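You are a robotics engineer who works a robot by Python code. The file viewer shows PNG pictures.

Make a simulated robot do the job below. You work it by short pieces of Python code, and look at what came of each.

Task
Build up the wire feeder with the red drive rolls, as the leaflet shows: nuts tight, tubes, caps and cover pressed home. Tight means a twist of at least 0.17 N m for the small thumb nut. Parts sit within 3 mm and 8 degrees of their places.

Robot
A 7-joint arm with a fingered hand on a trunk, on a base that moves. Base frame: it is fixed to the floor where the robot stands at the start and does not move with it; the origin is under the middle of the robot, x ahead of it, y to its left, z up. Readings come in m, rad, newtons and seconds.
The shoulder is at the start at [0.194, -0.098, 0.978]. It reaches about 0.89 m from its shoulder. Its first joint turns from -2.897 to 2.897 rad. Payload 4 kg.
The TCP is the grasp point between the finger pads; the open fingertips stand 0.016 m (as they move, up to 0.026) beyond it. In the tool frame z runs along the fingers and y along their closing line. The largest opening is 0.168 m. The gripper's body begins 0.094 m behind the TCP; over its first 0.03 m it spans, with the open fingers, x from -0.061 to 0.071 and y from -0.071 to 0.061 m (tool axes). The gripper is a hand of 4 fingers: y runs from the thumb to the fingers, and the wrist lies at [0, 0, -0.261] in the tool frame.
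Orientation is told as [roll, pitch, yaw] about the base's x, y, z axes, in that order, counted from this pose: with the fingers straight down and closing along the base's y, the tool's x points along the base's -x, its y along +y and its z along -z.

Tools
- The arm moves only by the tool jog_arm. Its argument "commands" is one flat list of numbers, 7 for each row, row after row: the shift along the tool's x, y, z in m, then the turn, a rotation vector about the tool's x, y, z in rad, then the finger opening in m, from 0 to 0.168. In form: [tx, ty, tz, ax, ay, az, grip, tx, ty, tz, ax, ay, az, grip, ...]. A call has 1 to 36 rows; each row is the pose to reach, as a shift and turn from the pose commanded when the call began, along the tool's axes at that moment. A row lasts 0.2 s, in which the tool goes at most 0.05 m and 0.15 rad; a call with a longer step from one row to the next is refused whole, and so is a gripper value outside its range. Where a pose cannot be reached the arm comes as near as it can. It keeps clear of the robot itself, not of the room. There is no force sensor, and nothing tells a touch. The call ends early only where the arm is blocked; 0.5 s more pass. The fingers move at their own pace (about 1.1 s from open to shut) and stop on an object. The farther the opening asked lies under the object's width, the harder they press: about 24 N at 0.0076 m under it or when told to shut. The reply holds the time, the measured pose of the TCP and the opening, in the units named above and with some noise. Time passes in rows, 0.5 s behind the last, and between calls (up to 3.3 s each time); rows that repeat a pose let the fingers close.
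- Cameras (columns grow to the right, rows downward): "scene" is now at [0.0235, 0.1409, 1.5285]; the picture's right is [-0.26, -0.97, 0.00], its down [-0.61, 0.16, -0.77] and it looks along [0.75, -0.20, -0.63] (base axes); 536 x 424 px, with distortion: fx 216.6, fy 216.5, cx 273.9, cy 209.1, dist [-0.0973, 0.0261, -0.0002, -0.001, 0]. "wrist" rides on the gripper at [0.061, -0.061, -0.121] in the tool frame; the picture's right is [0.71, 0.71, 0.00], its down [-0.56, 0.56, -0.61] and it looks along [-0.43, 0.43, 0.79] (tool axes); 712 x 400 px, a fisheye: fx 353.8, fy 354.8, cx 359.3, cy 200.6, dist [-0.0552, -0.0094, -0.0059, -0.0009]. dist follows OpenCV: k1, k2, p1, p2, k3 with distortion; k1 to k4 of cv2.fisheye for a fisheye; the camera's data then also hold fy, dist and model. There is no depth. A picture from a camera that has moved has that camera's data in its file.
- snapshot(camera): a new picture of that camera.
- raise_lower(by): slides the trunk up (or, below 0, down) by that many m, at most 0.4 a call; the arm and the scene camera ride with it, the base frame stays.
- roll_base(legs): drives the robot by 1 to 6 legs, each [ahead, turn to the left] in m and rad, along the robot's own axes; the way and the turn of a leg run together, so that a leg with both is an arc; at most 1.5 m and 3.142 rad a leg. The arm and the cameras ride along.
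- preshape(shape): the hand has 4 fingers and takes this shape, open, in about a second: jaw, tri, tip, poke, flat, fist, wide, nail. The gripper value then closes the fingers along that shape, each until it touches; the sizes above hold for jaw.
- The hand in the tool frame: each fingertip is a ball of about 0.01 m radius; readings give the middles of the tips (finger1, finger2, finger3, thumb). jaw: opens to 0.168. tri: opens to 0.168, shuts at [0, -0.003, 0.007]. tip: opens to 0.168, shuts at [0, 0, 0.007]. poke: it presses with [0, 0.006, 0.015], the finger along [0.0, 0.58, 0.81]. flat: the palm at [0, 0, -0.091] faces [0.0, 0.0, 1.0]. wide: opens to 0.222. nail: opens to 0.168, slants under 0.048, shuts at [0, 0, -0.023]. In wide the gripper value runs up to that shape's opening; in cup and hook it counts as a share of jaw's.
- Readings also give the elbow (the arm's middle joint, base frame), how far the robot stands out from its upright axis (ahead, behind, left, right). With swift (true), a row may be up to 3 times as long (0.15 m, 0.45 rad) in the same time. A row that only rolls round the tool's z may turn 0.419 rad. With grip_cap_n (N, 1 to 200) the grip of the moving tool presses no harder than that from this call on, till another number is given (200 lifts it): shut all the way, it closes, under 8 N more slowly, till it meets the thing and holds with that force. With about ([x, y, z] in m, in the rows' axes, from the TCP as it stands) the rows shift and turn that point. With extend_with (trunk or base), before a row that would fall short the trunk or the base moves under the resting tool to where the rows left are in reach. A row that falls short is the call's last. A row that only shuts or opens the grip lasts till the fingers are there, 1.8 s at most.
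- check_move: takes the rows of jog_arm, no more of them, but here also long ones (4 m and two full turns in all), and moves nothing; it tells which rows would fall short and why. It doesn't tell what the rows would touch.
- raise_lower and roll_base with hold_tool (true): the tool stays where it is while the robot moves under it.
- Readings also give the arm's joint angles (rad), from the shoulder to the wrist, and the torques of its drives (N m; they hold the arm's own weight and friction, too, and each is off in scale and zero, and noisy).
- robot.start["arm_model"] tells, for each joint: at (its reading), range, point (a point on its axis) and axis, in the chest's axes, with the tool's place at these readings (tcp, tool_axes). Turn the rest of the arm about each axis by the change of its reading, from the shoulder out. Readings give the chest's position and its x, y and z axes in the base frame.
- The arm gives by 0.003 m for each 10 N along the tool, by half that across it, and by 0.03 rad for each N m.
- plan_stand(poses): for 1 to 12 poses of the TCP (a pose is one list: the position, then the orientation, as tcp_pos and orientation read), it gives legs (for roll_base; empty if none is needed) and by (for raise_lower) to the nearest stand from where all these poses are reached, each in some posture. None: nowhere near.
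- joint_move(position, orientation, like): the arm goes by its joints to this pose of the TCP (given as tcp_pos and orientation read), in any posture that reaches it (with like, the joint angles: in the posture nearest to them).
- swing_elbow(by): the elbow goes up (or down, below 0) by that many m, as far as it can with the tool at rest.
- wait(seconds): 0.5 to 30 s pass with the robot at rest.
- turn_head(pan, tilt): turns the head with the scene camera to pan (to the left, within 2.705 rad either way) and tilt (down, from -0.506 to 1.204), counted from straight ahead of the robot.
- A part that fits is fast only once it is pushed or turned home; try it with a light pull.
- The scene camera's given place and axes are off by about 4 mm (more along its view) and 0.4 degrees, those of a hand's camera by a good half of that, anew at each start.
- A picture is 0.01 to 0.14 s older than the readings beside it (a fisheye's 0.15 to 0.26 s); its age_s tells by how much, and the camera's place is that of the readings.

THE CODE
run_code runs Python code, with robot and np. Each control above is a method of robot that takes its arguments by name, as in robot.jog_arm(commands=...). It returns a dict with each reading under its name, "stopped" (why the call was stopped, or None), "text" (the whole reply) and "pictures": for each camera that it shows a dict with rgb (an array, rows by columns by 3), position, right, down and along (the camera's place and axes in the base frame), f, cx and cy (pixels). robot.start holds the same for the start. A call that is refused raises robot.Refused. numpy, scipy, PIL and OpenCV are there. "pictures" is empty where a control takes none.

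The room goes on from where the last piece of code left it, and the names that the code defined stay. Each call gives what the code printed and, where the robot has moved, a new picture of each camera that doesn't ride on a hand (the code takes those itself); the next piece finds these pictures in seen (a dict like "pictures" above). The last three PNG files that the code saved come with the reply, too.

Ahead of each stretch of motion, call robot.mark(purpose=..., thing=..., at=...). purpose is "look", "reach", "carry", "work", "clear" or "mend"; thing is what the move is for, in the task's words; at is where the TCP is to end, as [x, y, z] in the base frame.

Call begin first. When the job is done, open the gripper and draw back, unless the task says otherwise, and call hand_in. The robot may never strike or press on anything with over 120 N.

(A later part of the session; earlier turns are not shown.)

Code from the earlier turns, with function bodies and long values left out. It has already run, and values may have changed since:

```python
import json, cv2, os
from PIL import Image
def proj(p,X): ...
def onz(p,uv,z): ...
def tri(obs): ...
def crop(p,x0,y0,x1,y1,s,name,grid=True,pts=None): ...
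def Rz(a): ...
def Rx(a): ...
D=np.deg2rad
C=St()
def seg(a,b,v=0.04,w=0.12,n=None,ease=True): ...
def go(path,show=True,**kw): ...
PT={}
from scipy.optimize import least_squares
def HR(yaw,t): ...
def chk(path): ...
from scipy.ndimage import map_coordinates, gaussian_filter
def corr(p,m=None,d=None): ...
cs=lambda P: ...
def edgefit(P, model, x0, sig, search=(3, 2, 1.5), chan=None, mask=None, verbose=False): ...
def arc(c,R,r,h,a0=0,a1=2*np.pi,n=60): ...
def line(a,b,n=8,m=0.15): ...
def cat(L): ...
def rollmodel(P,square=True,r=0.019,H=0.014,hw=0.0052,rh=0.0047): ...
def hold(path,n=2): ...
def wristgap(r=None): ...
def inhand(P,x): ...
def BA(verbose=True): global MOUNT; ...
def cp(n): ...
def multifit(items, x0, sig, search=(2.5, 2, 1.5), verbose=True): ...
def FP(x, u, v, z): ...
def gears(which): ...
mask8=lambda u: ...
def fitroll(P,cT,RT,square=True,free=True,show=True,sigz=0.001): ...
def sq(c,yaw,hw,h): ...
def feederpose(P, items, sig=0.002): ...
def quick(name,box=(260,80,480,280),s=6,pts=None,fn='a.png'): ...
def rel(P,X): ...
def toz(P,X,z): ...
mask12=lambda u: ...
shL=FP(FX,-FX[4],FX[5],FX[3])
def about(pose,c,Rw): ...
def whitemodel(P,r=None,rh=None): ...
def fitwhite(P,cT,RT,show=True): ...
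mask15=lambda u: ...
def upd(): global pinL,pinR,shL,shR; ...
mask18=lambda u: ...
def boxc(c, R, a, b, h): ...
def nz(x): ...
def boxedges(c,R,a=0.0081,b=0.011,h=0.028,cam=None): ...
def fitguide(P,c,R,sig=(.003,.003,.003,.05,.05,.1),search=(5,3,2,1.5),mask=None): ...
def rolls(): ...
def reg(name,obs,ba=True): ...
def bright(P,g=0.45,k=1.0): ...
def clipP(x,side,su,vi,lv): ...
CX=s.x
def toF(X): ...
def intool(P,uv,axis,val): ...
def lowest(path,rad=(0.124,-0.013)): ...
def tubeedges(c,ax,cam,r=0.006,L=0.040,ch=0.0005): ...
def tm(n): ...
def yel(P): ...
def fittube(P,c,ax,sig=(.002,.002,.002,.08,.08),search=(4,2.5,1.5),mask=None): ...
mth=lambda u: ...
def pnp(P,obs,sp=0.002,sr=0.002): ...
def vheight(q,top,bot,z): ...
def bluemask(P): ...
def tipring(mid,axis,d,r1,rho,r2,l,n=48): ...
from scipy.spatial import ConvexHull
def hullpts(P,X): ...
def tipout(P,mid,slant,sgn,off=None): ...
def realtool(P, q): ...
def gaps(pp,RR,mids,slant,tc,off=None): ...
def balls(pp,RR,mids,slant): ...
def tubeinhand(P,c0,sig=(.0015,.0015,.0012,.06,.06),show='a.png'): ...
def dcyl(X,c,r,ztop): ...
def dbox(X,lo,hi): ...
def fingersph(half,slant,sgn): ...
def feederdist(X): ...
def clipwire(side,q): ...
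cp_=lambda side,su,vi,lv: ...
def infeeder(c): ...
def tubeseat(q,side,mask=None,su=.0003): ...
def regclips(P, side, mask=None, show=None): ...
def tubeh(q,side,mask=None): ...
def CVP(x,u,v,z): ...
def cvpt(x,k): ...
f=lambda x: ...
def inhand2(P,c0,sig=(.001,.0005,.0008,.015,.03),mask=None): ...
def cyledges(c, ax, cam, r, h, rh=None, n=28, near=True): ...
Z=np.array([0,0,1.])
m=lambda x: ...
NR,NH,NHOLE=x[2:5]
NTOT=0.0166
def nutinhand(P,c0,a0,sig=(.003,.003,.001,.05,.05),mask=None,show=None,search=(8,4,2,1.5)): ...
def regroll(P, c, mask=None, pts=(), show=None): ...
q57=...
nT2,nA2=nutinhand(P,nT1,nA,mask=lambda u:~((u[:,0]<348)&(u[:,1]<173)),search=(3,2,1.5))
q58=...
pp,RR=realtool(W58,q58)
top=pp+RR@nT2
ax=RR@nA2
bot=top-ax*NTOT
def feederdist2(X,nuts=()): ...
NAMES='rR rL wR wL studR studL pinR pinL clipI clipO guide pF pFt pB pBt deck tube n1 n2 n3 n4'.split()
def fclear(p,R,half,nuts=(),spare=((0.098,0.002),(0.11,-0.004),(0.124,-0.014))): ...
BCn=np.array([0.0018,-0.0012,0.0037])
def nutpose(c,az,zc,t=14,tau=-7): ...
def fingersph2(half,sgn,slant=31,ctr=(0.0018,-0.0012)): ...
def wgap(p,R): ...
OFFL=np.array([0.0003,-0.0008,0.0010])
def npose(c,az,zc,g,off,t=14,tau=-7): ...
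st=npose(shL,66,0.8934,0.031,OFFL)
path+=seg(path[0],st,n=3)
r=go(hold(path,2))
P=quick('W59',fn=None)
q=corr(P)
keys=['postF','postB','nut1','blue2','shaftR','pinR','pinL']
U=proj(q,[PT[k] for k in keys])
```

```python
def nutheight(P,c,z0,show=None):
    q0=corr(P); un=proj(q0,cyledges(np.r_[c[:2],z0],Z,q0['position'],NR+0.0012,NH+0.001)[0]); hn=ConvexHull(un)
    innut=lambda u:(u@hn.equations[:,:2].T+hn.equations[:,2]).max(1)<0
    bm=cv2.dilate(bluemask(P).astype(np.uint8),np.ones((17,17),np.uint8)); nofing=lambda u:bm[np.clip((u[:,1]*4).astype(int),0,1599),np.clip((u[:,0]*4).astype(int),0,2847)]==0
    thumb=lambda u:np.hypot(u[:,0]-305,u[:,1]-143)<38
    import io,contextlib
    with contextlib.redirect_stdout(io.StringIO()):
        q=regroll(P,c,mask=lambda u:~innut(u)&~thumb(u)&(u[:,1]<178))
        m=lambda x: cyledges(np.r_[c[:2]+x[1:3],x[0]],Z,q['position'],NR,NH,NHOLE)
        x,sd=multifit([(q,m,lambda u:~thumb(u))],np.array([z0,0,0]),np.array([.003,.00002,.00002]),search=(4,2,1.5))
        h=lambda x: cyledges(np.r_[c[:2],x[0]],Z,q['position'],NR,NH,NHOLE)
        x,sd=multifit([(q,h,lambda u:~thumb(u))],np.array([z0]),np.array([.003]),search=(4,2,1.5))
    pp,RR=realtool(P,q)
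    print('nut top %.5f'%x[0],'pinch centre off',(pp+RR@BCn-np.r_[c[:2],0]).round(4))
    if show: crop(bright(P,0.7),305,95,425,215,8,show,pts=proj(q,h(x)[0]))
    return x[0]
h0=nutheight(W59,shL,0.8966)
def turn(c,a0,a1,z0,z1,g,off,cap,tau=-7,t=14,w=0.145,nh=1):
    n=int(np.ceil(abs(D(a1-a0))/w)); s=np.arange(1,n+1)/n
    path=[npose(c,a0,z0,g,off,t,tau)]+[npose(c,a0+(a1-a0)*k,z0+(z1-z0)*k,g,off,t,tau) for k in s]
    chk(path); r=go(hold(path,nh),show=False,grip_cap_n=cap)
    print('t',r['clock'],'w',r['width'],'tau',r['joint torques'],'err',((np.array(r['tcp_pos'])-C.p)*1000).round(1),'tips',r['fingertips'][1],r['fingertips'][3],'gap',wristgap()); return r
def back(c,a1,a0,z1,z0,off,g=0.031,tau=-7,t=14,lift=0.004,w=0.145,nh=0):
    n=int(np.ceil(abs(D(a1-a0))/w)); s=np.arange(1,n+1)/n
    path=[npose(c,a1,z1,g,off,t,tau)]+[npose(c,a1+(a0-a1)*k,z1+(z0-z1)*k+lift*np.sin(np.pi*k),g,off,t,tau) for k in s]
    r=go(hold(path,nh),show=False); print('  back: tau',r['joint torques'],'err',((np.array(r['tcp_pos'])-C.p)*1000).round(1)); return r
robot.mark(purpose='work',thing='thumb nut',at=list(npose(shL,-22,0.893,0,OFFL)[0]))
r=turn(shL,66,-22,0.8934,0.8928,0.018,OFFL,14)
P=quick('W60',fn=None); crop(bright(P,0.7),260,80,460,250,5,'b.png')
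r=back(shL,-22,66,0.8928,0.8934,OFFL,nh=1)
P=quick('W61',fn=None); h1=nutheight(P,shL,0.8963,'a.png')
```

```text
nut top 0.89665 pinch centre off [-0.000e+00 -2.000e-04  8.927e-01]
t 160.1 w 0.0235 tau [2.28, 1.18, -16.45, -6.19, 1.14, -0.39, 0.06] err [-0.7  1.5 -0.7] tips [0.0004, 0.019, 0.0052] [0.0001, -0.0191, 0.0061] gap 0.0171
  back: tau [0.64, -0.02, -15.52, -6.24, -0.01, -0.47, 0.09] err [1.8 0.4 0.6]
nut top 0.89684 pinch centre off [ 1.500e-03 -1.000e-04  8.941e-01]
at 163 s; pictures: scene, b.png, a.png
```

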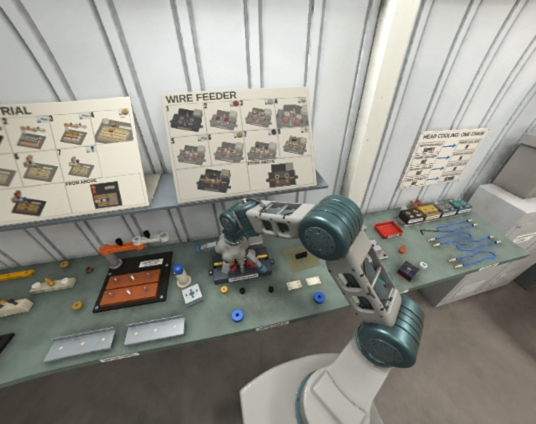

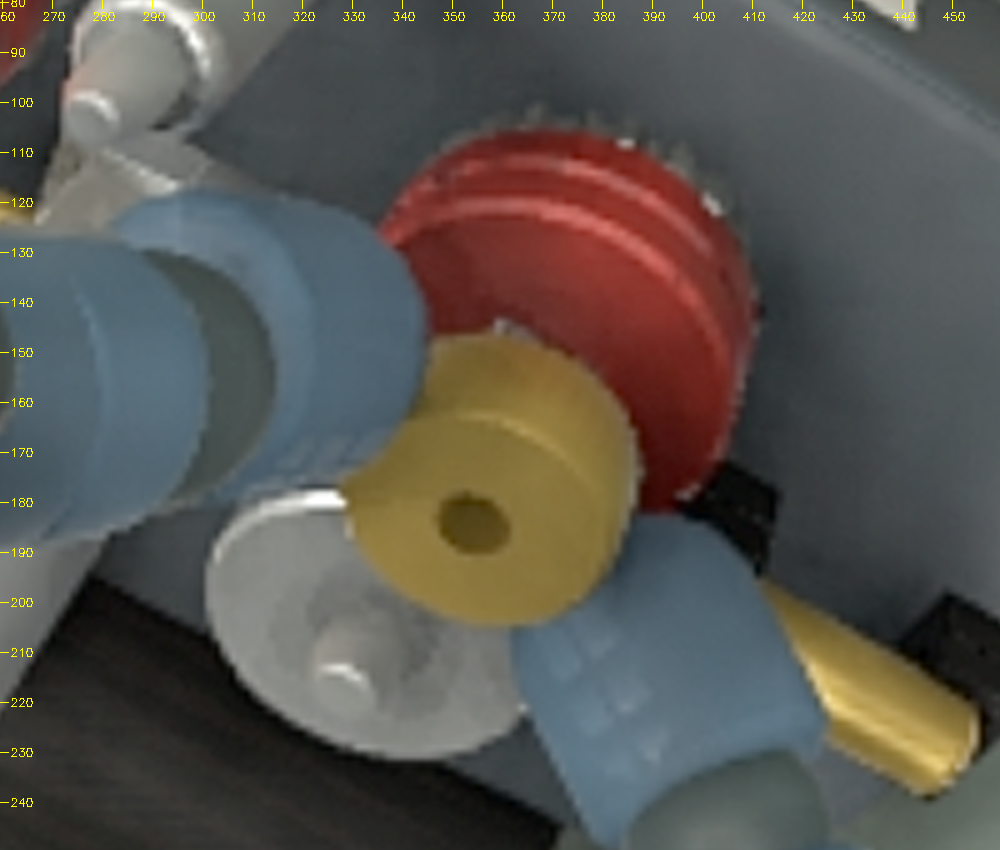

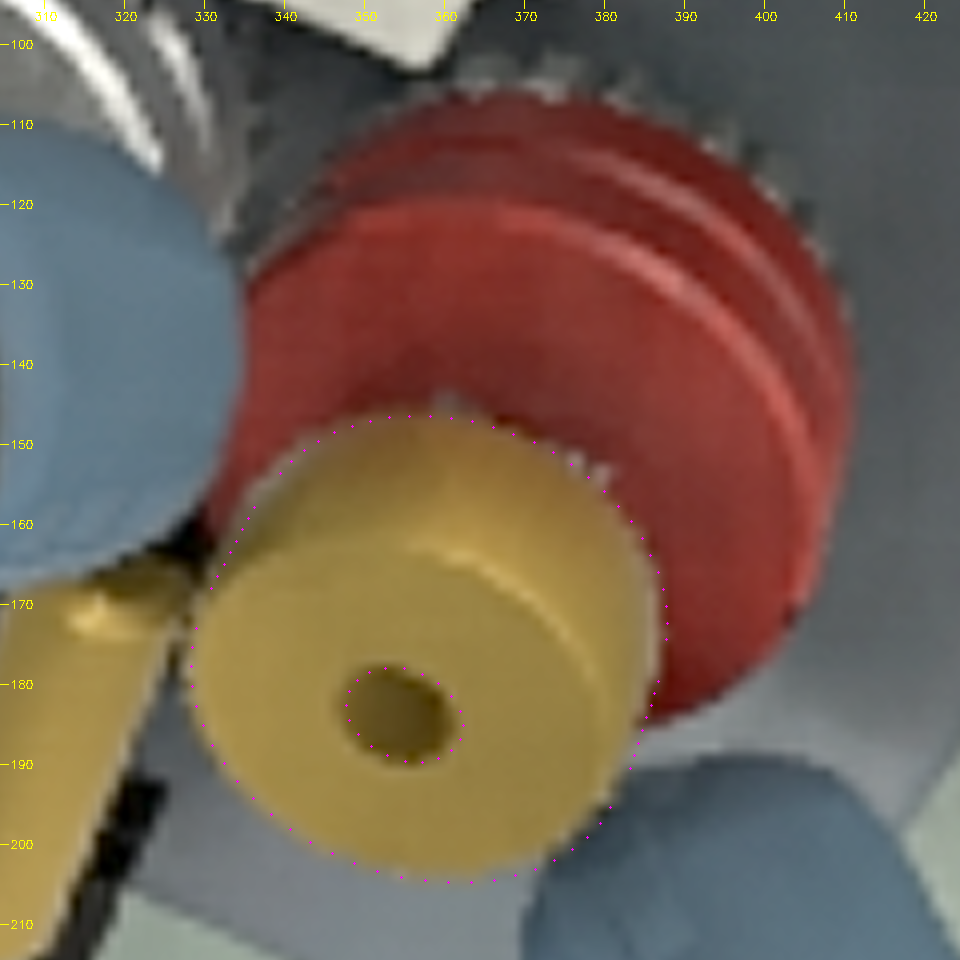

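```python
def track(Pa,Pb,X,hw=9):
    ua=proj(corr(Pa),X)[0]; ub=proj(corr(Pb),X)[0]
    A=gaussian_filter(Pa['rgb'].astype(float).mean(2),0.7); Bm=gaussian_filter(Pb['rgb'].astype(float).mean(2),0.7)
    gy,gx_=np.mgrid[-hw:hw+1,-hw:hw+1]; w=np.exp(-(gx_**2+gy**2)/(2*(hw*0.7)**2))
    ta=map_coordinates(A,[ua[1]+gy,ua[0]+gx_],order=3)
    def f(x):
        tb=map_coordinates(Bm,[ub[1]+x[1]+gy,ub[0]+x[0]+gx_],order=3); return ((x[2]*tb+x[3]-ta)*w).ravel()
    best=min((least_squares(f,[dx,dy,1,0]) for dx in(-2,0,2) for dy in(-2,0,2)),key=lambda s:s.cost)
    return ua,ub+best.x[:2],np.sqrt(2*best.cost/w.size)/ta.std()
def nutshift(Pa,Pb,c,z0,fixed,verbose=False):
    obs=[]
    for X in fixed:
        u=proj(corr(Pa),X)[0]
        if not(12<u[0]<700 and 12<u[1]<388): continue
        ua,ub,e=track(Pa,Pb,X)
        if verbose: print(np.round(X,3),ua.round(1),(ub-proj(corr(Pb),X)[0]).round(2),round(e,3))
        if e<0.12: obs.append((np.array(X),ub))
    X=np.array([o[0] for o in obs]); U=np.array([o[1] for o in obs])
    s=least_squares(lambda d:np.r_[((proj(corr(Pb,None,d),X)-U)/0.12).ravel(),d/0.003],np.zeros(6),x_scale=1e-3,loss='soft_l1'); q=corr(Pb,None,s.x)
    Xn=np.r_[c[:2],z0]; ua,ub,e=track(Pa,Pb,Xn,10); u0=proj(q,Xn)[0]; dz=proj(q,Xn+[0,0,0.001])[0]-u0; res=ub-u0
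    print('n',len(obs),'rms px',(np.sqrt(np.mean(s.fun[:-6]**2))*0.12).round(2),'nut dz mm %.2f'%(res@dz/(dz@dz)),'sideways px %.2f'%(np.cross(dz,res)/np.linalg.norm(dz)),'match',round(e,3))
    return res@dz/(dz@dz)
fixL=[PT['postF'],PT['postB'],PT['nut1'],PT['blue2'],PT['shaftR'],np.array([0.6625,0.3305,0.885]),np.array([0.678,0.3305,0.885]),np.array([0.6631,0.3093,0.885]),np.array([0.6586,0.3348,0.8625]),FP(CX[:3],-0.0089,0.1055,0.867),np.array([0.6226,0.3197,0.8993]),np.array([0.7167,0.3206,0.8993]),np.array([0.562,0.33,0.834])]
nutshift(W59,W61,shL,0.8966,fixL,True)
```

```text
[0.623 0.32  0.909] [451.5 164.4] [ 0.08 -0.57] 0.219
[0.717 0.321 0.909] [209.1  55.7] [-3.09  1.18] 0.047
[0.577 0.395 0.836] [457.2 209.9] [0.46 1.03] 0.068
[0.474 0.356 0.835] [597.3 237.2] [  2.42 -13.69] 0.049
[0.662 0.33  0.885] [353.3 104.1] [-1.63  0.39] 0.049
[0.678 0.33  0.885] [318.7  88.2] [-2.47  0.96] 0.236
[0.663 0.309 0.885] [371.7  59.8] [-2.09  0.25] 0.125
[0.659 0.335 0.862] [371.   93.6] [-1.64  0.96] 0.137
[0.661 0.427 0.867] [310.7 216.5] [-0.24  2.51] 0.089
[0.623 0.32  0.899] [452.9 149. ] [ 0.11 -0.64] 0.163
[0.717 0.321 0.899] [224.5  46.3] [-2.36  1.76] 0.094
[0.562 0.33  0.834] [536.1 149.9] [-4.55 -0.73] 0.218
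n 6 rms px 3.53 nut dz mm -0.05 sideways px 0.23 match 0.061
at 163 s; pictures: none, as the robot has not moved
```

```python
def turn(c,a0,a1,z0,z1,g,off,cap,tau=-7,t=14,w=0.145,nh=0,push=0.0015):
    n=int(np.ceil(abs(D(a1-a0))/w)); s=np.arange(1,n+1)/n
    path=[npose(c,a0,z0,g,off,t,tau)]+[npose(c,a0+(a1-a0)*k,z0+(z1-z0)*k-push*min(1,k*n/2),g,off,t,tau) for k in s]
    chk(path); r=go(hold(path,nh),show=False,grip_cap_n=cap)
    print('t',r['clock'],'w',r['width'],'tau',r['joint torques'],'err',((np.array(r['tcp_pos'])-C.p)*1000).round(1),'tips',r['fingertips'][1],r['fingertips'][3],'gap',wristgap()); return r
OFFL=np.array([-0.0003,-0.0008,0.0005])
for i in range(2):
    r=turn(shL,66,-22,0.8934,0.893,0.018,OFFL,14)
    r=back(shL,-22,66,0.893,0.8934,OFFL,nh=2 if i==1 else 0)
    if abs(r['joint torques'][6])>0.3: break
P=quick('W62',fn=None); h2=nutheight(P,shL,0.8963,'a.png'); nutshift(W59,W62,shL,0.8966,fixL,True)
```

```text
t 166.8 w 0.0238 tau [1.79, 0.66, -15.44, -5.2, 0.95, 0.5, 0.11] err [-1.8  1.   1.7] tips [0.0007, 0.0184, 0.0057] [0.0007, -0.0188, 0.0047] gap 0.0197
  back: tau [0.2, 0.36, -14.58, -6.64, 0.04, -0.32, 0.08] err [-0.1  0.9 -0. ]
t 173.1 w 0.0256 tau [1.12, 1.72, -14.16, -5.5, 0.93, -0.19, 0.07] err [-1.8  1.5  0.3] tips [0.0, 0.0192, 0.005] [0.0004, -0.0189, 0.0052] gap 0.0167
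  back: tau [0.79, 0.01, -14.12, -6.2, 0.2, -0.46, 0.07] err [-1.1 -0.   1.1]
nut top 0.89645 pinch centre off [ 3.000e-04 -1.300e-03  8.939e-01]
[0.623 0.32  0.909] [451.5 164.4] [0.53 2.26] 0.179
[0.717 0.321 0.909] [209.1  55.7] [0.17 2.22] 0.059
[0.577 0.395 0.836] [457.2 209.9] [-0.31  1.2 ] 0.077
[0.474 0.356 0.835] [597.3 237.2] [-5.46  6.86] 0.049
[0.662 0.33  0.885] [353.3 104.1] [0.57 2.01] 0.061
[0.678 0.33  0.885] [318.7  88.2] [-0.2   1.77] 0.146
[0.663 0.309 0.885] [371.7  59.8] [0.55 2.42] 0.144
[0.659 0.335 0.862] [371.   93.6] [-0.2   2.26] 0.172
[0.661 0.427 0.867] [310.7 216.5] [0.02 1.15] 0.067
[0.623 0.32  0.899] [452.9 149. ] [0.64 3.18] 0.1
[0.717 0.321 0.899] [224.5  46.3] [-0.18  2.02] 0.079
[0.562 0.33  0.834] [536.1 149.9] [-3.87  1.42] 0.198
n 7 rms px 1.94 nut dz mm -0.88 sideways px 0.25 match 0.047
at 176 s; pictures: scene, a.png
```

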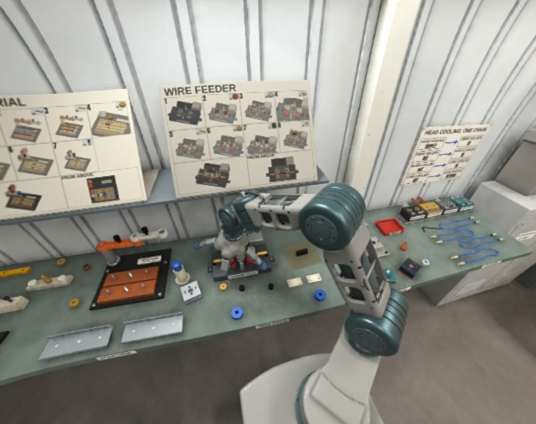

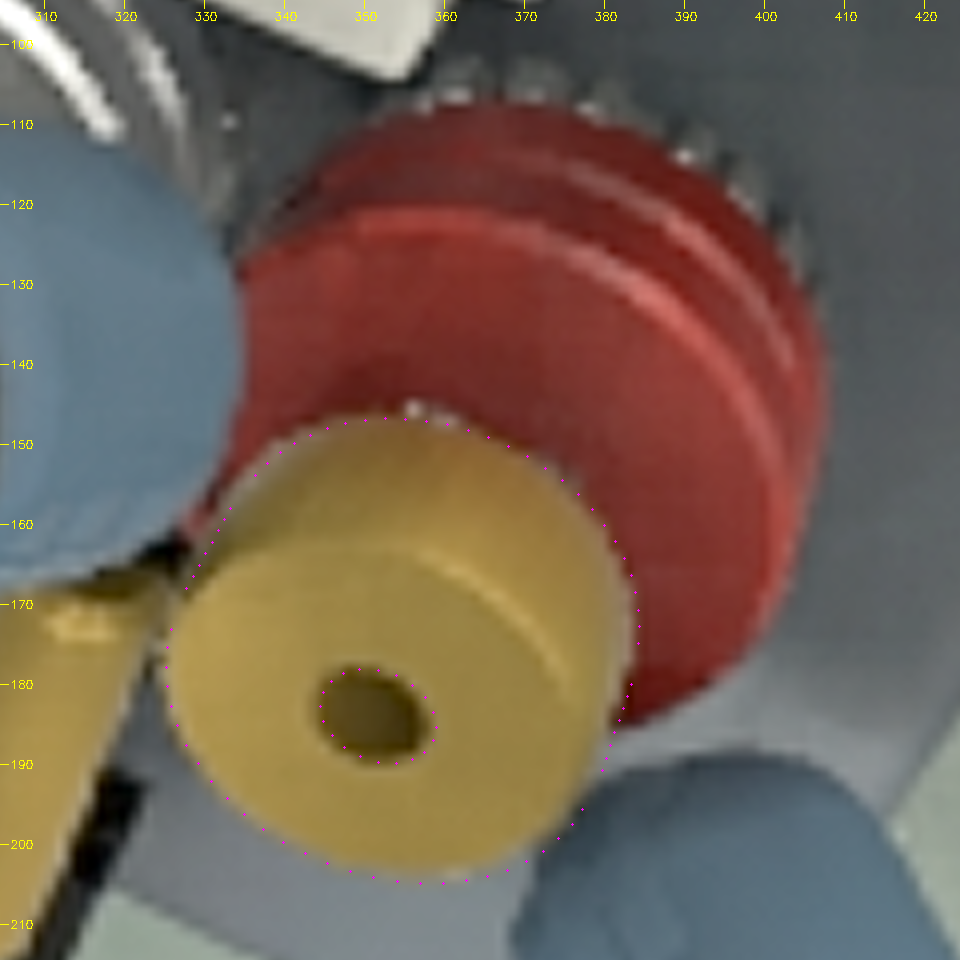

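```python
fixL=[PT['postF'],PT['postB'],PT['nut1'],np.array([0.6625,0.3305,0.885]),np.array([0.678,0.3305,0.885]),np.array([0.6631,0.3093,0.885]),FP(CX[:3],-0.0089,0.1055,0.867),np.array([0.6226,0.3197,0.8993]),np.array([0.7167,0.3206,0.8993]),np.array([0.6586,0.3348,0.8625])]
def nutshift(Pa,Pb,c,z0,fixed,verbose=False,emax=0.25):
    obs=[]
    for X in fixed:
        u=proj(corr(Pa),X)[0]
        if not(12<u[0]<700 and 12<u[1]<388): continue
        ua,ub,e=track(Pa,Pb,X)
        if verbose: print(np.round(X,3),ua.round(1),(ub-proj(corr(Pb),X)[0]).round(2),round(e,3))
        if e<emax: obs.append((np.array(X),ub,0.08+e))
    X=np.array([o[0] for o in obs]); U=np.array([o[1] for o in obs]); S=np.array([o[2] for o in obs])[:,None]
    s=least_squares(lambda d:np.r_[((proj(corr(Pb,None,d),X)-U)/S).ravel(),d/0.003],np.zeros(6),x_scale=1e-3,loss='soft_l1'); q=corr(Pb,None,s.x)
    Xn=np.r_[c[:2],z0]; ua,ub,e=track(Pa,Pb,Xn,10); u0=proj(q,Xn)[0]; dz=proj(q,Xn+[0,0,0.001])[0]-u0; res=ub-u0
    print('n',len(obs),'rms',(np.sqrt(np.mean(s.fun[:-6]**2))).round(2),'nut dz mm %.2f'%(res@dz/(dz@dz)),'sideways px %.2f'%((dz[0]*res[1]-dz[1]*res[0])/np.linalg.norm(dz)),'match',round(e,3))
    return res@dz/(dz@dz)
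nutshift(W59,W61,shL,0.8966,fixL); nutshift(W59,W62,shL,0.8966,fixL); nutshift(W61,W62,shL,0.8966,fixL);
```

```text
n 10 rms 1.32 nut dz mm -0.23 sideways px 0.14 match 0.061
n 10 rms 1.35 nut dz mm -0.76 sideways px 0.18 match 0.047
n 9 rms 1.65 nut dz mm -0.56 sideways px 0.17 match 0.056
at 176 s; pictures: none, as the robot has not moved
```

```python
def strokes(c,a0,a1,off,n,tau=-7,zc=0.8934,cap=14,first=None,thr=0.165):
    for i in range(n):
        r=turn(c,a0 if (i or first is None) else first,a1,zc,zc-0.0003,0.018,off,cap,tau=tau)
        if r['joint torques'][6]>thr: return True
        back(c,a1,a0,zc-0.0003,zc,off,g=0.030,tau=tau,nh=2 if i==n-1 else 0)
    return False
robot.mark(purpose='work',thing='thumb nut',at=list(npose(shL,-30,0.893,0,OFFL)[0]))
hit=strokes(shL,66,-30,OFFL,3); print(hit)
P=quick('W63',fn=None); crop(bright(P,0.7),305,95,425,215,8,'a.png')
if not hit: nutshift(W59,W63,shL,0.8966,fixL); nutshift(W62,W63,shL,0.8958,fixL)
```

```text
t 179.7 w 0.0264 tau [1.97, 2.01, -13.97, -5.3, 1.06, 0.13, 0.03] err [-2.2  2.6  0.7] tips [0.001, 0.0197, 0.0056] [0.0006, -0.0194, 0.0055] gap 0.0111
  back: tau [0.99, 0.12, -13.39, -5.74, 0.14, -0.23, 0.09] err [ 0.3  0.5 -0.4]
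t 185.8 w 0.0274 tau [1.71, 1.74, -13.05, -4.76, 1.18, 0.32, 0.08] err [-1.4  2.1  0.4] tips [0.0003, 0.0191, 0.0048] [0.0001, -0.019, 0.005] gap 0.0099
  back: tau [0.45, -0.51, -12.62, -5.4, -0.1, -0.16, 0.07] err [0.4 0.5 0.8]
t 192.1 w 0.028 tau [2.07, 2.17, -13.71, -5.31, 1.19, -0.31, 0.09] err [-2.8  2.9 -0. ] tips [0.0006, 0.0188, 0.0047] [-0.0006, -0.0197, 0.0048] gap 0.0103
  back: tau [1.02, 0.43, -12.44, -5.52, 0.4, 0.13, 0.06] err [-0.7  1.1 -0.4]
False
n 9 rms 1.05 nut dz mm -1.37 sideways px 0.11 match 0.049
n 9 rms 1.34 nut dz mm -0.65 sideways px -0.08 match 0.059
at 195 s; pictures: scene, a.png
```

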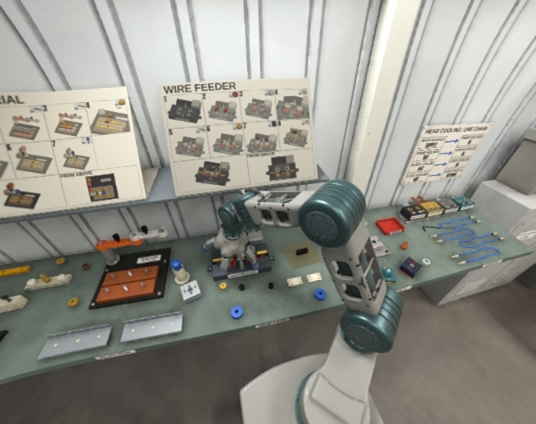

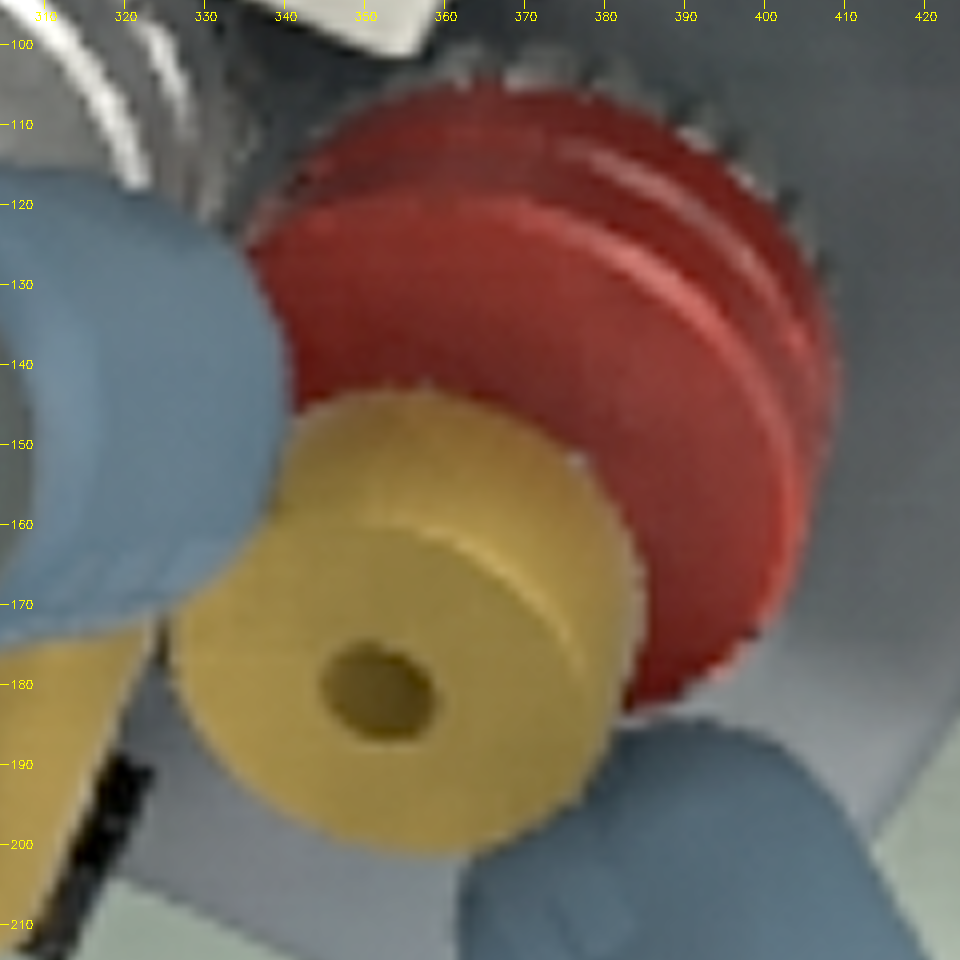

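```python
print(C.last['text'])
Image.fromarray(np.vstack([cv2.resize(bright(P,0.7)['rgb'],None,fx=1.8,fy=1.8,interpolation=cv2.INTER_CUBIC) for P in (W62,W63)])).save('a.png')
```

```text
clock: 195.5
tcp_pos: [0.6473, 0.3614, 0.8973]
orientation: [-0.124, -0.247, 1.181]
width: 0.0306
shape: tip
fingertips: [[0.0973, 0.0004, 0.0053], [-0.0001, 0.0188, 0.0039], [-0.0976, -0.0001, 0.0057], [-0.0003, -0.0216, 0.0047]]
joint angles: [0.826, -1.497, 0.426, 1.723, 0.003, 0.717, -2.023]
joint torques: [1.02, 0.43, -12.44, -5.52, 0.4, 0.13, 0.06]
elbow: [0.399, 0.1446, 1.2762]
joints allow a turn about the tool's z of: [5.061, -0.873]
trunk travel left (down, up): [-0.537, 0.053]
robot x, y, heading: [0.1129, 0.1653, 0.041]
stands out: [0.603, 0.26, 0.274, 0.267]
chest position: [0.1134, 0.1663, 1.0518]
chest axes: [[0.999, 0.0449, 0.0], [-0.0449, 0.999, -0.0001], [0.0, 0.0001, 1.0]]
head pan, tilt: [-0.26, 0.686]
at 195 s; pictures: a.png
```

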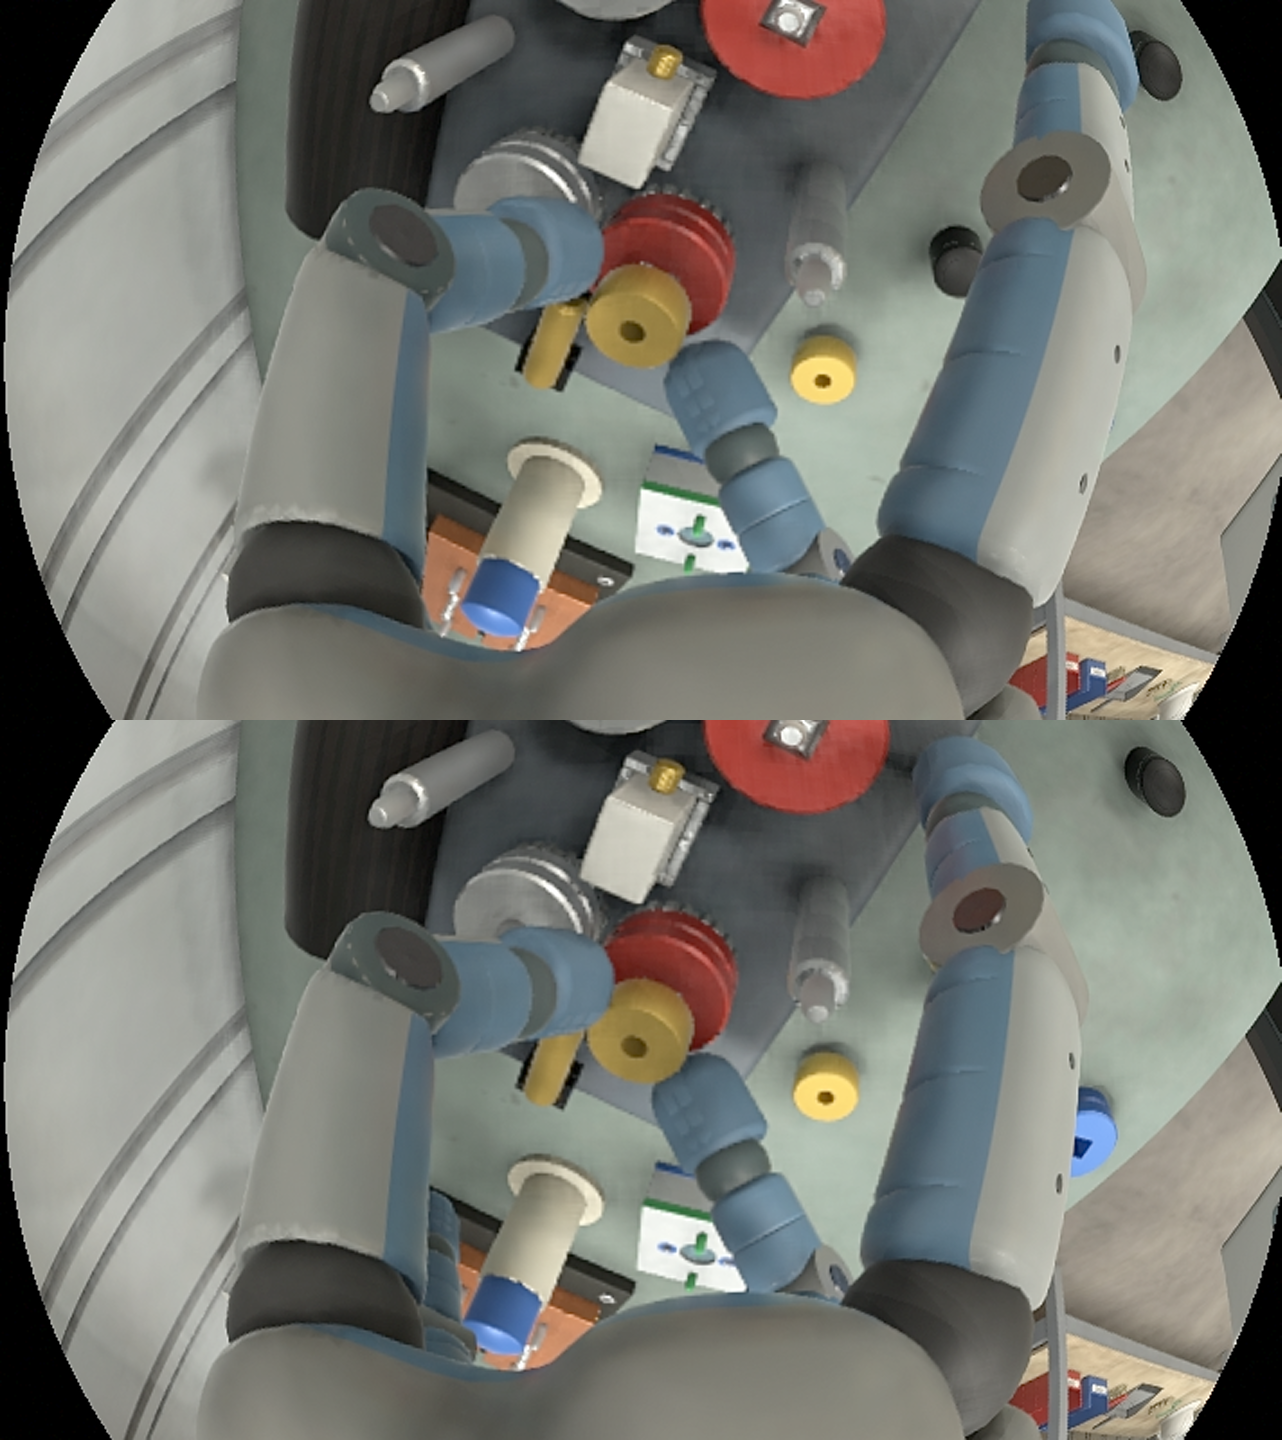

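```python
OFFL=np.array([-0.0006,0.0001,0.0005])
def back(c,a1,a0,z1,z0,off,g=0.035,tau=-7,t=14,lift=0.004,w=0.145,nh=0):
    n=int(np.ceil(abs(D(a1-a0))/w)); s=np.arange(1,n+1)/n
    path=[npose(c,a1,z1,g,off,t,tau)]+[npose(c,a1+(a0-a1)*k,z1+(z0-z1)*k+lift*np.sin(np.pi*k),g,off,t,tau) for k in s]
    r=go(hold(path,nh),show=False); print('  back: w',r['width'],'tips',r['fingertips'][0],r['fingertips'][1],r['fingertips'][3],'tau7',r['joint torques'][6],'err',((np.array(r['tcp_pos'])-C.p)*1000).round(1)); return r
def strokes(c,a0,a1,off,n,tau=-7,zc=0.8934,cap=14,thr=0.165):
    for i in range(n):
        r=turn(c,a0,a1,zc,zc-0.0003,0.018,off,cap,tau=tau)
        if r['joint torques'][6]>thr: return True
        back(c,a1,a0,zc-0.0003,zc,off,tau=tau,nh=2 if i==n-1 else 0)
    return False
robot.mark(purpose='work',thing='thumb nut',at=list(npose(shL,-24,0.893,0,OFFL)[0]))
r=go([npose(shL,66,0.8934,0.035,OFFL)],show=False); print(r['width'],r['fingertips'])
hit=strokes(shL,66,-24,OFFL,2); print(hit)
P=quick('W64',fn=None); crop(bright(P,0.7),305,95,425,215,8,'a.png')
if not hit: nutshift(W59,W64,shL,0.8966,fixL); nutshift(W63,W64,shL,0.8952,fixL)
```

```text
0.037 [[0.0973, 0.0004, 0.0053], [0.0001, 0.0212, 0.0037], [-0.0976, -0.0001, 0.0057], [-0.0005, -0.0223, 0.0046]]
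t 200.1 w 0.0243 tau [1.93, 0.48, -15.52, -5.87, 1.1, 0.09, 0.0] err [-0.9  1.1  0.9] tips [0.0002, 0.0191, 0.0045] [0.0007, -0.0194, 0.005] gap 0.0151
  back: w 0.0356 tips [0.123, 0.0006, -0.0134] [0.0007, 0.0264, 0.0075] [0.0004, -0.0267, 0.0066] tau7 0.07 err [-0.4  1.7  0.1]
t 206.4 w 0.0251 tau [1.57, 1.6, -12.94, -4.94, 1.23, 0.25, 0.08] err [-1.5  0.3  1.2] tips [0.0003, 0.0188, 0.005] [0.0004, -0.0184, 0.0048] gap 0.0148
  back: w 0.0358 tips [0.1246, -0.0003, -0.0127] [0.0001, 0.0258, 0.0059] [0.0001, -0.0269, 0.0066] tau7 0.07 err [-0.5  1.6  0.5]
False
n 9 rms 2.44 nut dz mm -1.81 sideways px 0.49 match 0.061
n 10 rms 2.03 nut dz mm -0.47 sideways px 0.25 match 0.065
at 209 s; pictures: scene, a.png
```

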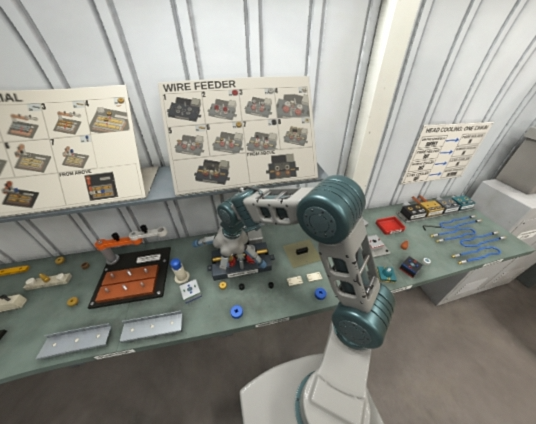

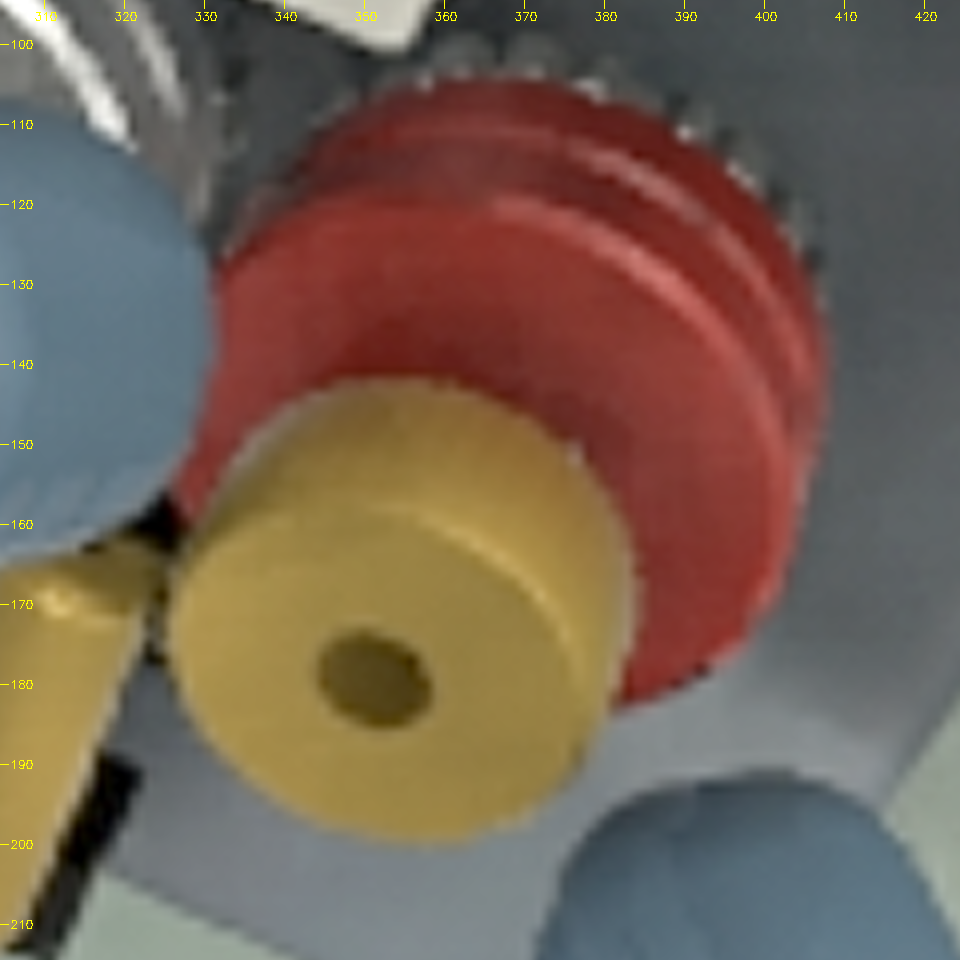

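```python
def strokes(c,a0,a1,off,n,tau=-7,zc=0.8934,cap=14,thr=0.095):
    for i in range(n):
        r=turn(c,a0,a1,zc,zc-0.0003,0.018,off,cap,tau=tau)
        if abs(r['joint torques'][6]-0.07)>thr: return True
        back(c,a1,a0,zc-0.0003,zc,off,tau=tau,nh=2 if i==n-1 else 0)
    return False
OFFL=np.array([-0.0006,-0.0003,0.0003])
robot.mark(purpose='work',thing='thumb nut',at=list(npose(shL,-25,0.893,0,OFFL)[0]))
hit=strokes(shL,66,-25,OFFL,3); print(hit,C.last['elbow'],C.last['trunk travel left (down, up)'])
P=quick('W65',fn=None); crop(bright(P,0.7),305,95,425,215,8,'a.png')
if not hit: nutshift(W59,W65,shL,0.8966,fixL); nutshift(W64,W65,shL,0.8948,fixL)
```

```text
t 212.9 w 0.0255 tau [1.7, 1.33, -14.21, -6.4, 1.12, -0.45, 0.1] err [-1.3  1.   1.9] tips [0.0, 0.0193, 0.0052] [0.0002, -0.0176, 0.0051] gap 0.0138
  back: w 0.0348 tips [0.124, 0.0, -0.0126] [0.0003, 0.0255, 0.0057] [0.0002, -0.0276, 0.0065] tau7 0.09 err [0.8 0.7 2.6]
t 219.4 w 0.0259 tau [2.56, 1.71, -13.12, -5.42, 1.23, 0.03, 0.09] err [-2.   1.2  0.9] tips [0.0, 0.0189, 0.005] [0.0002, -0.0194, 0.005] gap 0.0136
  back: w 0.0356 tips [0.1241, -0.0001, -0.0132] [-0.0001, 0.0269, 0.0058] [-0.0002, -0.027, 0.0063] tau7 0.1 err [-0.   0.6  0.5]
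t 226.0 w 0.0256 tau [1.73, 1.4, -12.68, -5.19, 1.02, 0.51, 0.05] err [-0.7  1.2  1.3] tips [-0.0001, 0.0188, 0.0049] [0.0007, -0.0183, 0.0051] gap 0.014
  back: w 0.0359 tips [0.1239, 0.0, -0.0123] [-0.0002, 0.0277, 0.0064] [-0.0003, -0.0279, 0.0066] tau7 0.06 err [-0.4  0.9  0.7]
False [0.3945, 0.1473, 1.2775] [-0.526, 0.064]
n 9 rms 1.31 nut dz mm -2.55 sideways px 0.47 match 0.069
n 9 rms 2.89 nut dz mm -0.81 sideways px -0.11 match 0.07
at 229 s; pictures: scene, a.png
```

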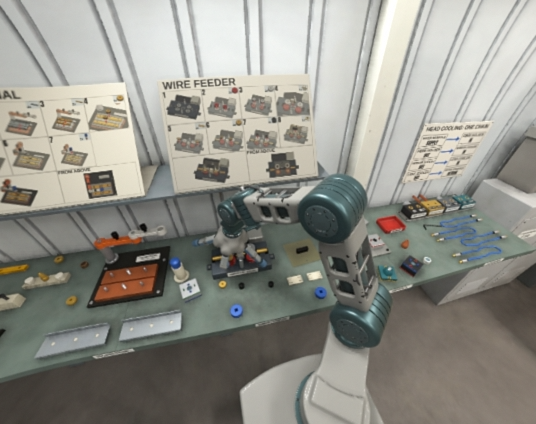

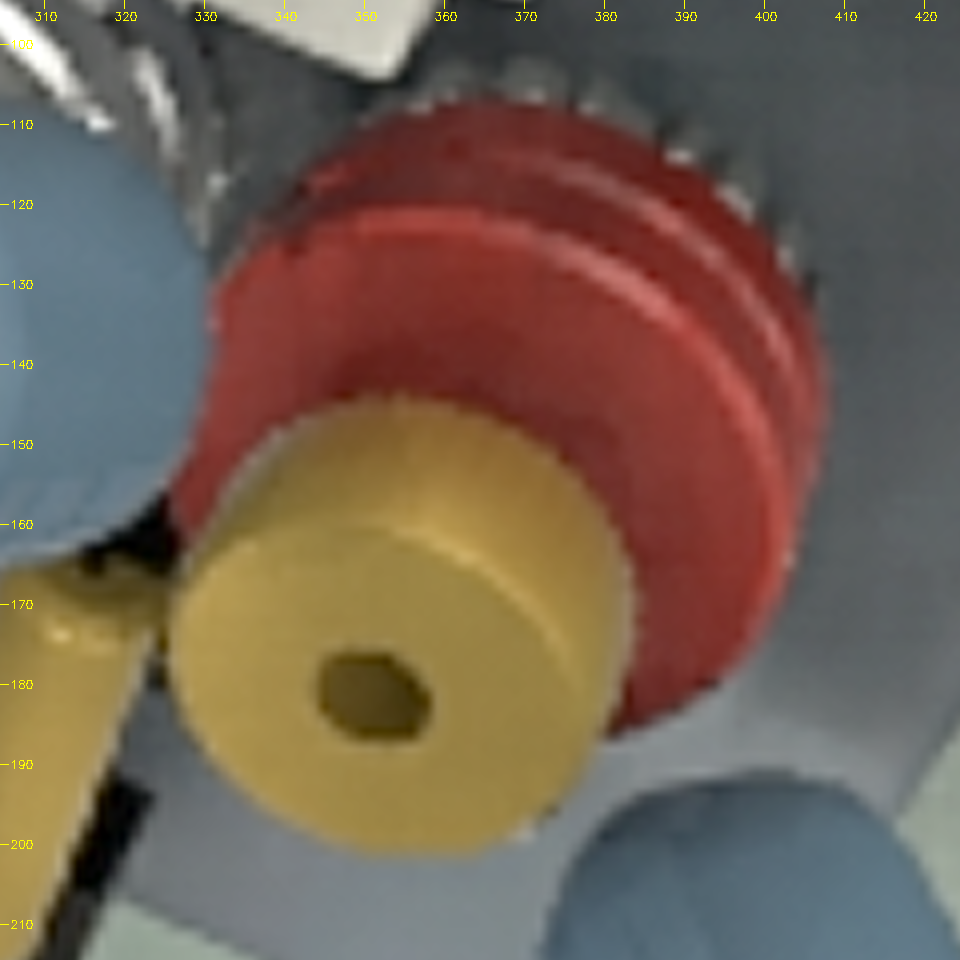

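```python
hit=strokes(shL,66,-25,OFFL,2,zc=0.8930,cap=16); print(hit,C.last['elbow'],C.last['trunk travel left (down, up)'])
P=quick('W66',fn=None); crop(bright(P,0.7),290,95,425,225,8,'a.png')
if not hit: nutshift(W59,W66,shL,0.8966,fixL); nutshift(W65,W66,shL,0.894,fixL)
```

```text
t 232.5 w 0.0247 tau [1.75, 1.86, -12.63, -5.25, 1.28, 0.11, 0.1] err [-1.9  2.   1.1] tips [-0.0004, 0.018, 0.005] [-0.0005, -0.019, 0.0051] gap 0.0141
  back: w 0.0338 tips [0.1244, -0.0003, -0.0119] [-0.0001, 0.0248, 0.0071] [0.0011, -0.0269, 0.0069] tau7 0.05 err [0.5 0.9 0.2]
t 238.9 w 0.0247 tau [2.16, 2.09, -13.82, -5.7, 1.48, 0.11, 0.0] err [-1.6  1.6  1.2] tips [-0.0003, 0.0187, 0.0048] [-0.0001, -0.0188, 0.0052] gap 0.0144
  back: w 0.035 tips [0.1245, -0.0005, -0.012] [0.0001, 0.0269, 0.0059] [0.0004, -0.0272, 0.0063] tau7 0.08 err [-0.8  1.1 -1.5]
False [0.3971, 0.148, 1.2773] [-0.526, 0.064]
n 9 rms 1.3 nut dz mm -2.96 sideways px 0.01 match 0.06
n 9 rms 1.28 nut dz mm -0.49 sideways px -0.20 match 0.083
at 242 s; pictures: scene, a.png
```

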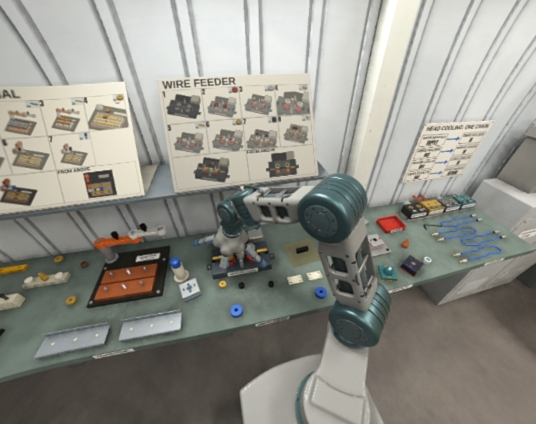

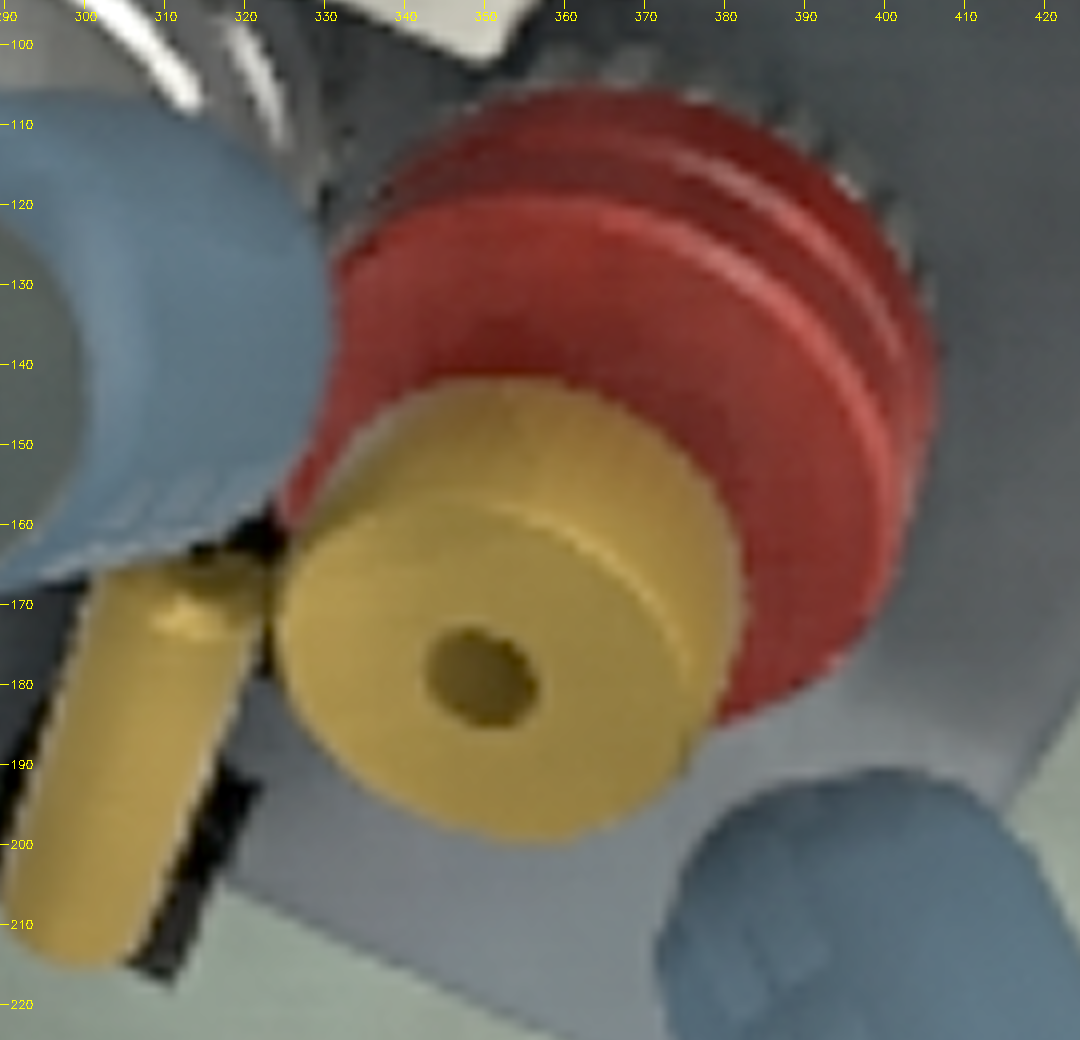

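```python
hit=strokes(shL,66,-25,OFFL,2,zc=0.8930,cap=16); print(hit,C.last['elbow'],C.last['trunk travel left (down, up)'])
P=quick('W67',fn=None); crop(bright(P,0.7),290,95,425,225,8,'a.png')
if not hit: nutshift(W59,W67,shL,0.8966,fixL); nutshift(W66,W67,shL,0.8936,fixL)
```

```text
t 245.1 w 0.0254 tau [2.17, 2.01, -13.38, -5.64, 1.53, 0.0, 0.05] err [-0.9  2.1  0.2] tips [0.0, 0.0188, 0.0049] [-0.0008, -0.0193, 0.0052] gap 0.0153
  back: w 0.0349 tips [0.1242, -0.0004, -0.0127] [-0.0002, 0.0255, 0.0054] [0.0003, -0.0268, 0.0068] tau7 0.03 err [-1.2  0.7  0.2]
t 251.1 w 0.0247 tau [2.27, 1.54, -13.3, -5.56, 1.32, 0.23, 0.05] err [-1.4  2.   0.9] tips [0.0, 0.0182, 0.005] [0.0003, -0.0185, 0.0048] gap 0.0147
  back: w 0.0343 tips [0.1243, 0.0003, -0.0122] [-0.0007, 0.026, 0.0073] [0.0004, -0.027, 0.0068] tau7 0.07 err [-0.8  0.5  0.9]
False [0.3985, 0.1469, 1.279] [-0.526, 0.064]
n 9 rms 1.52 nut dz mm -3.60 sideways px 0.26 match 0.07
n 9 rms 3.02 nut dz mm -0.56 sideways px 0.23 match 0.055
at 254 s; pictures: scene, a.png
```

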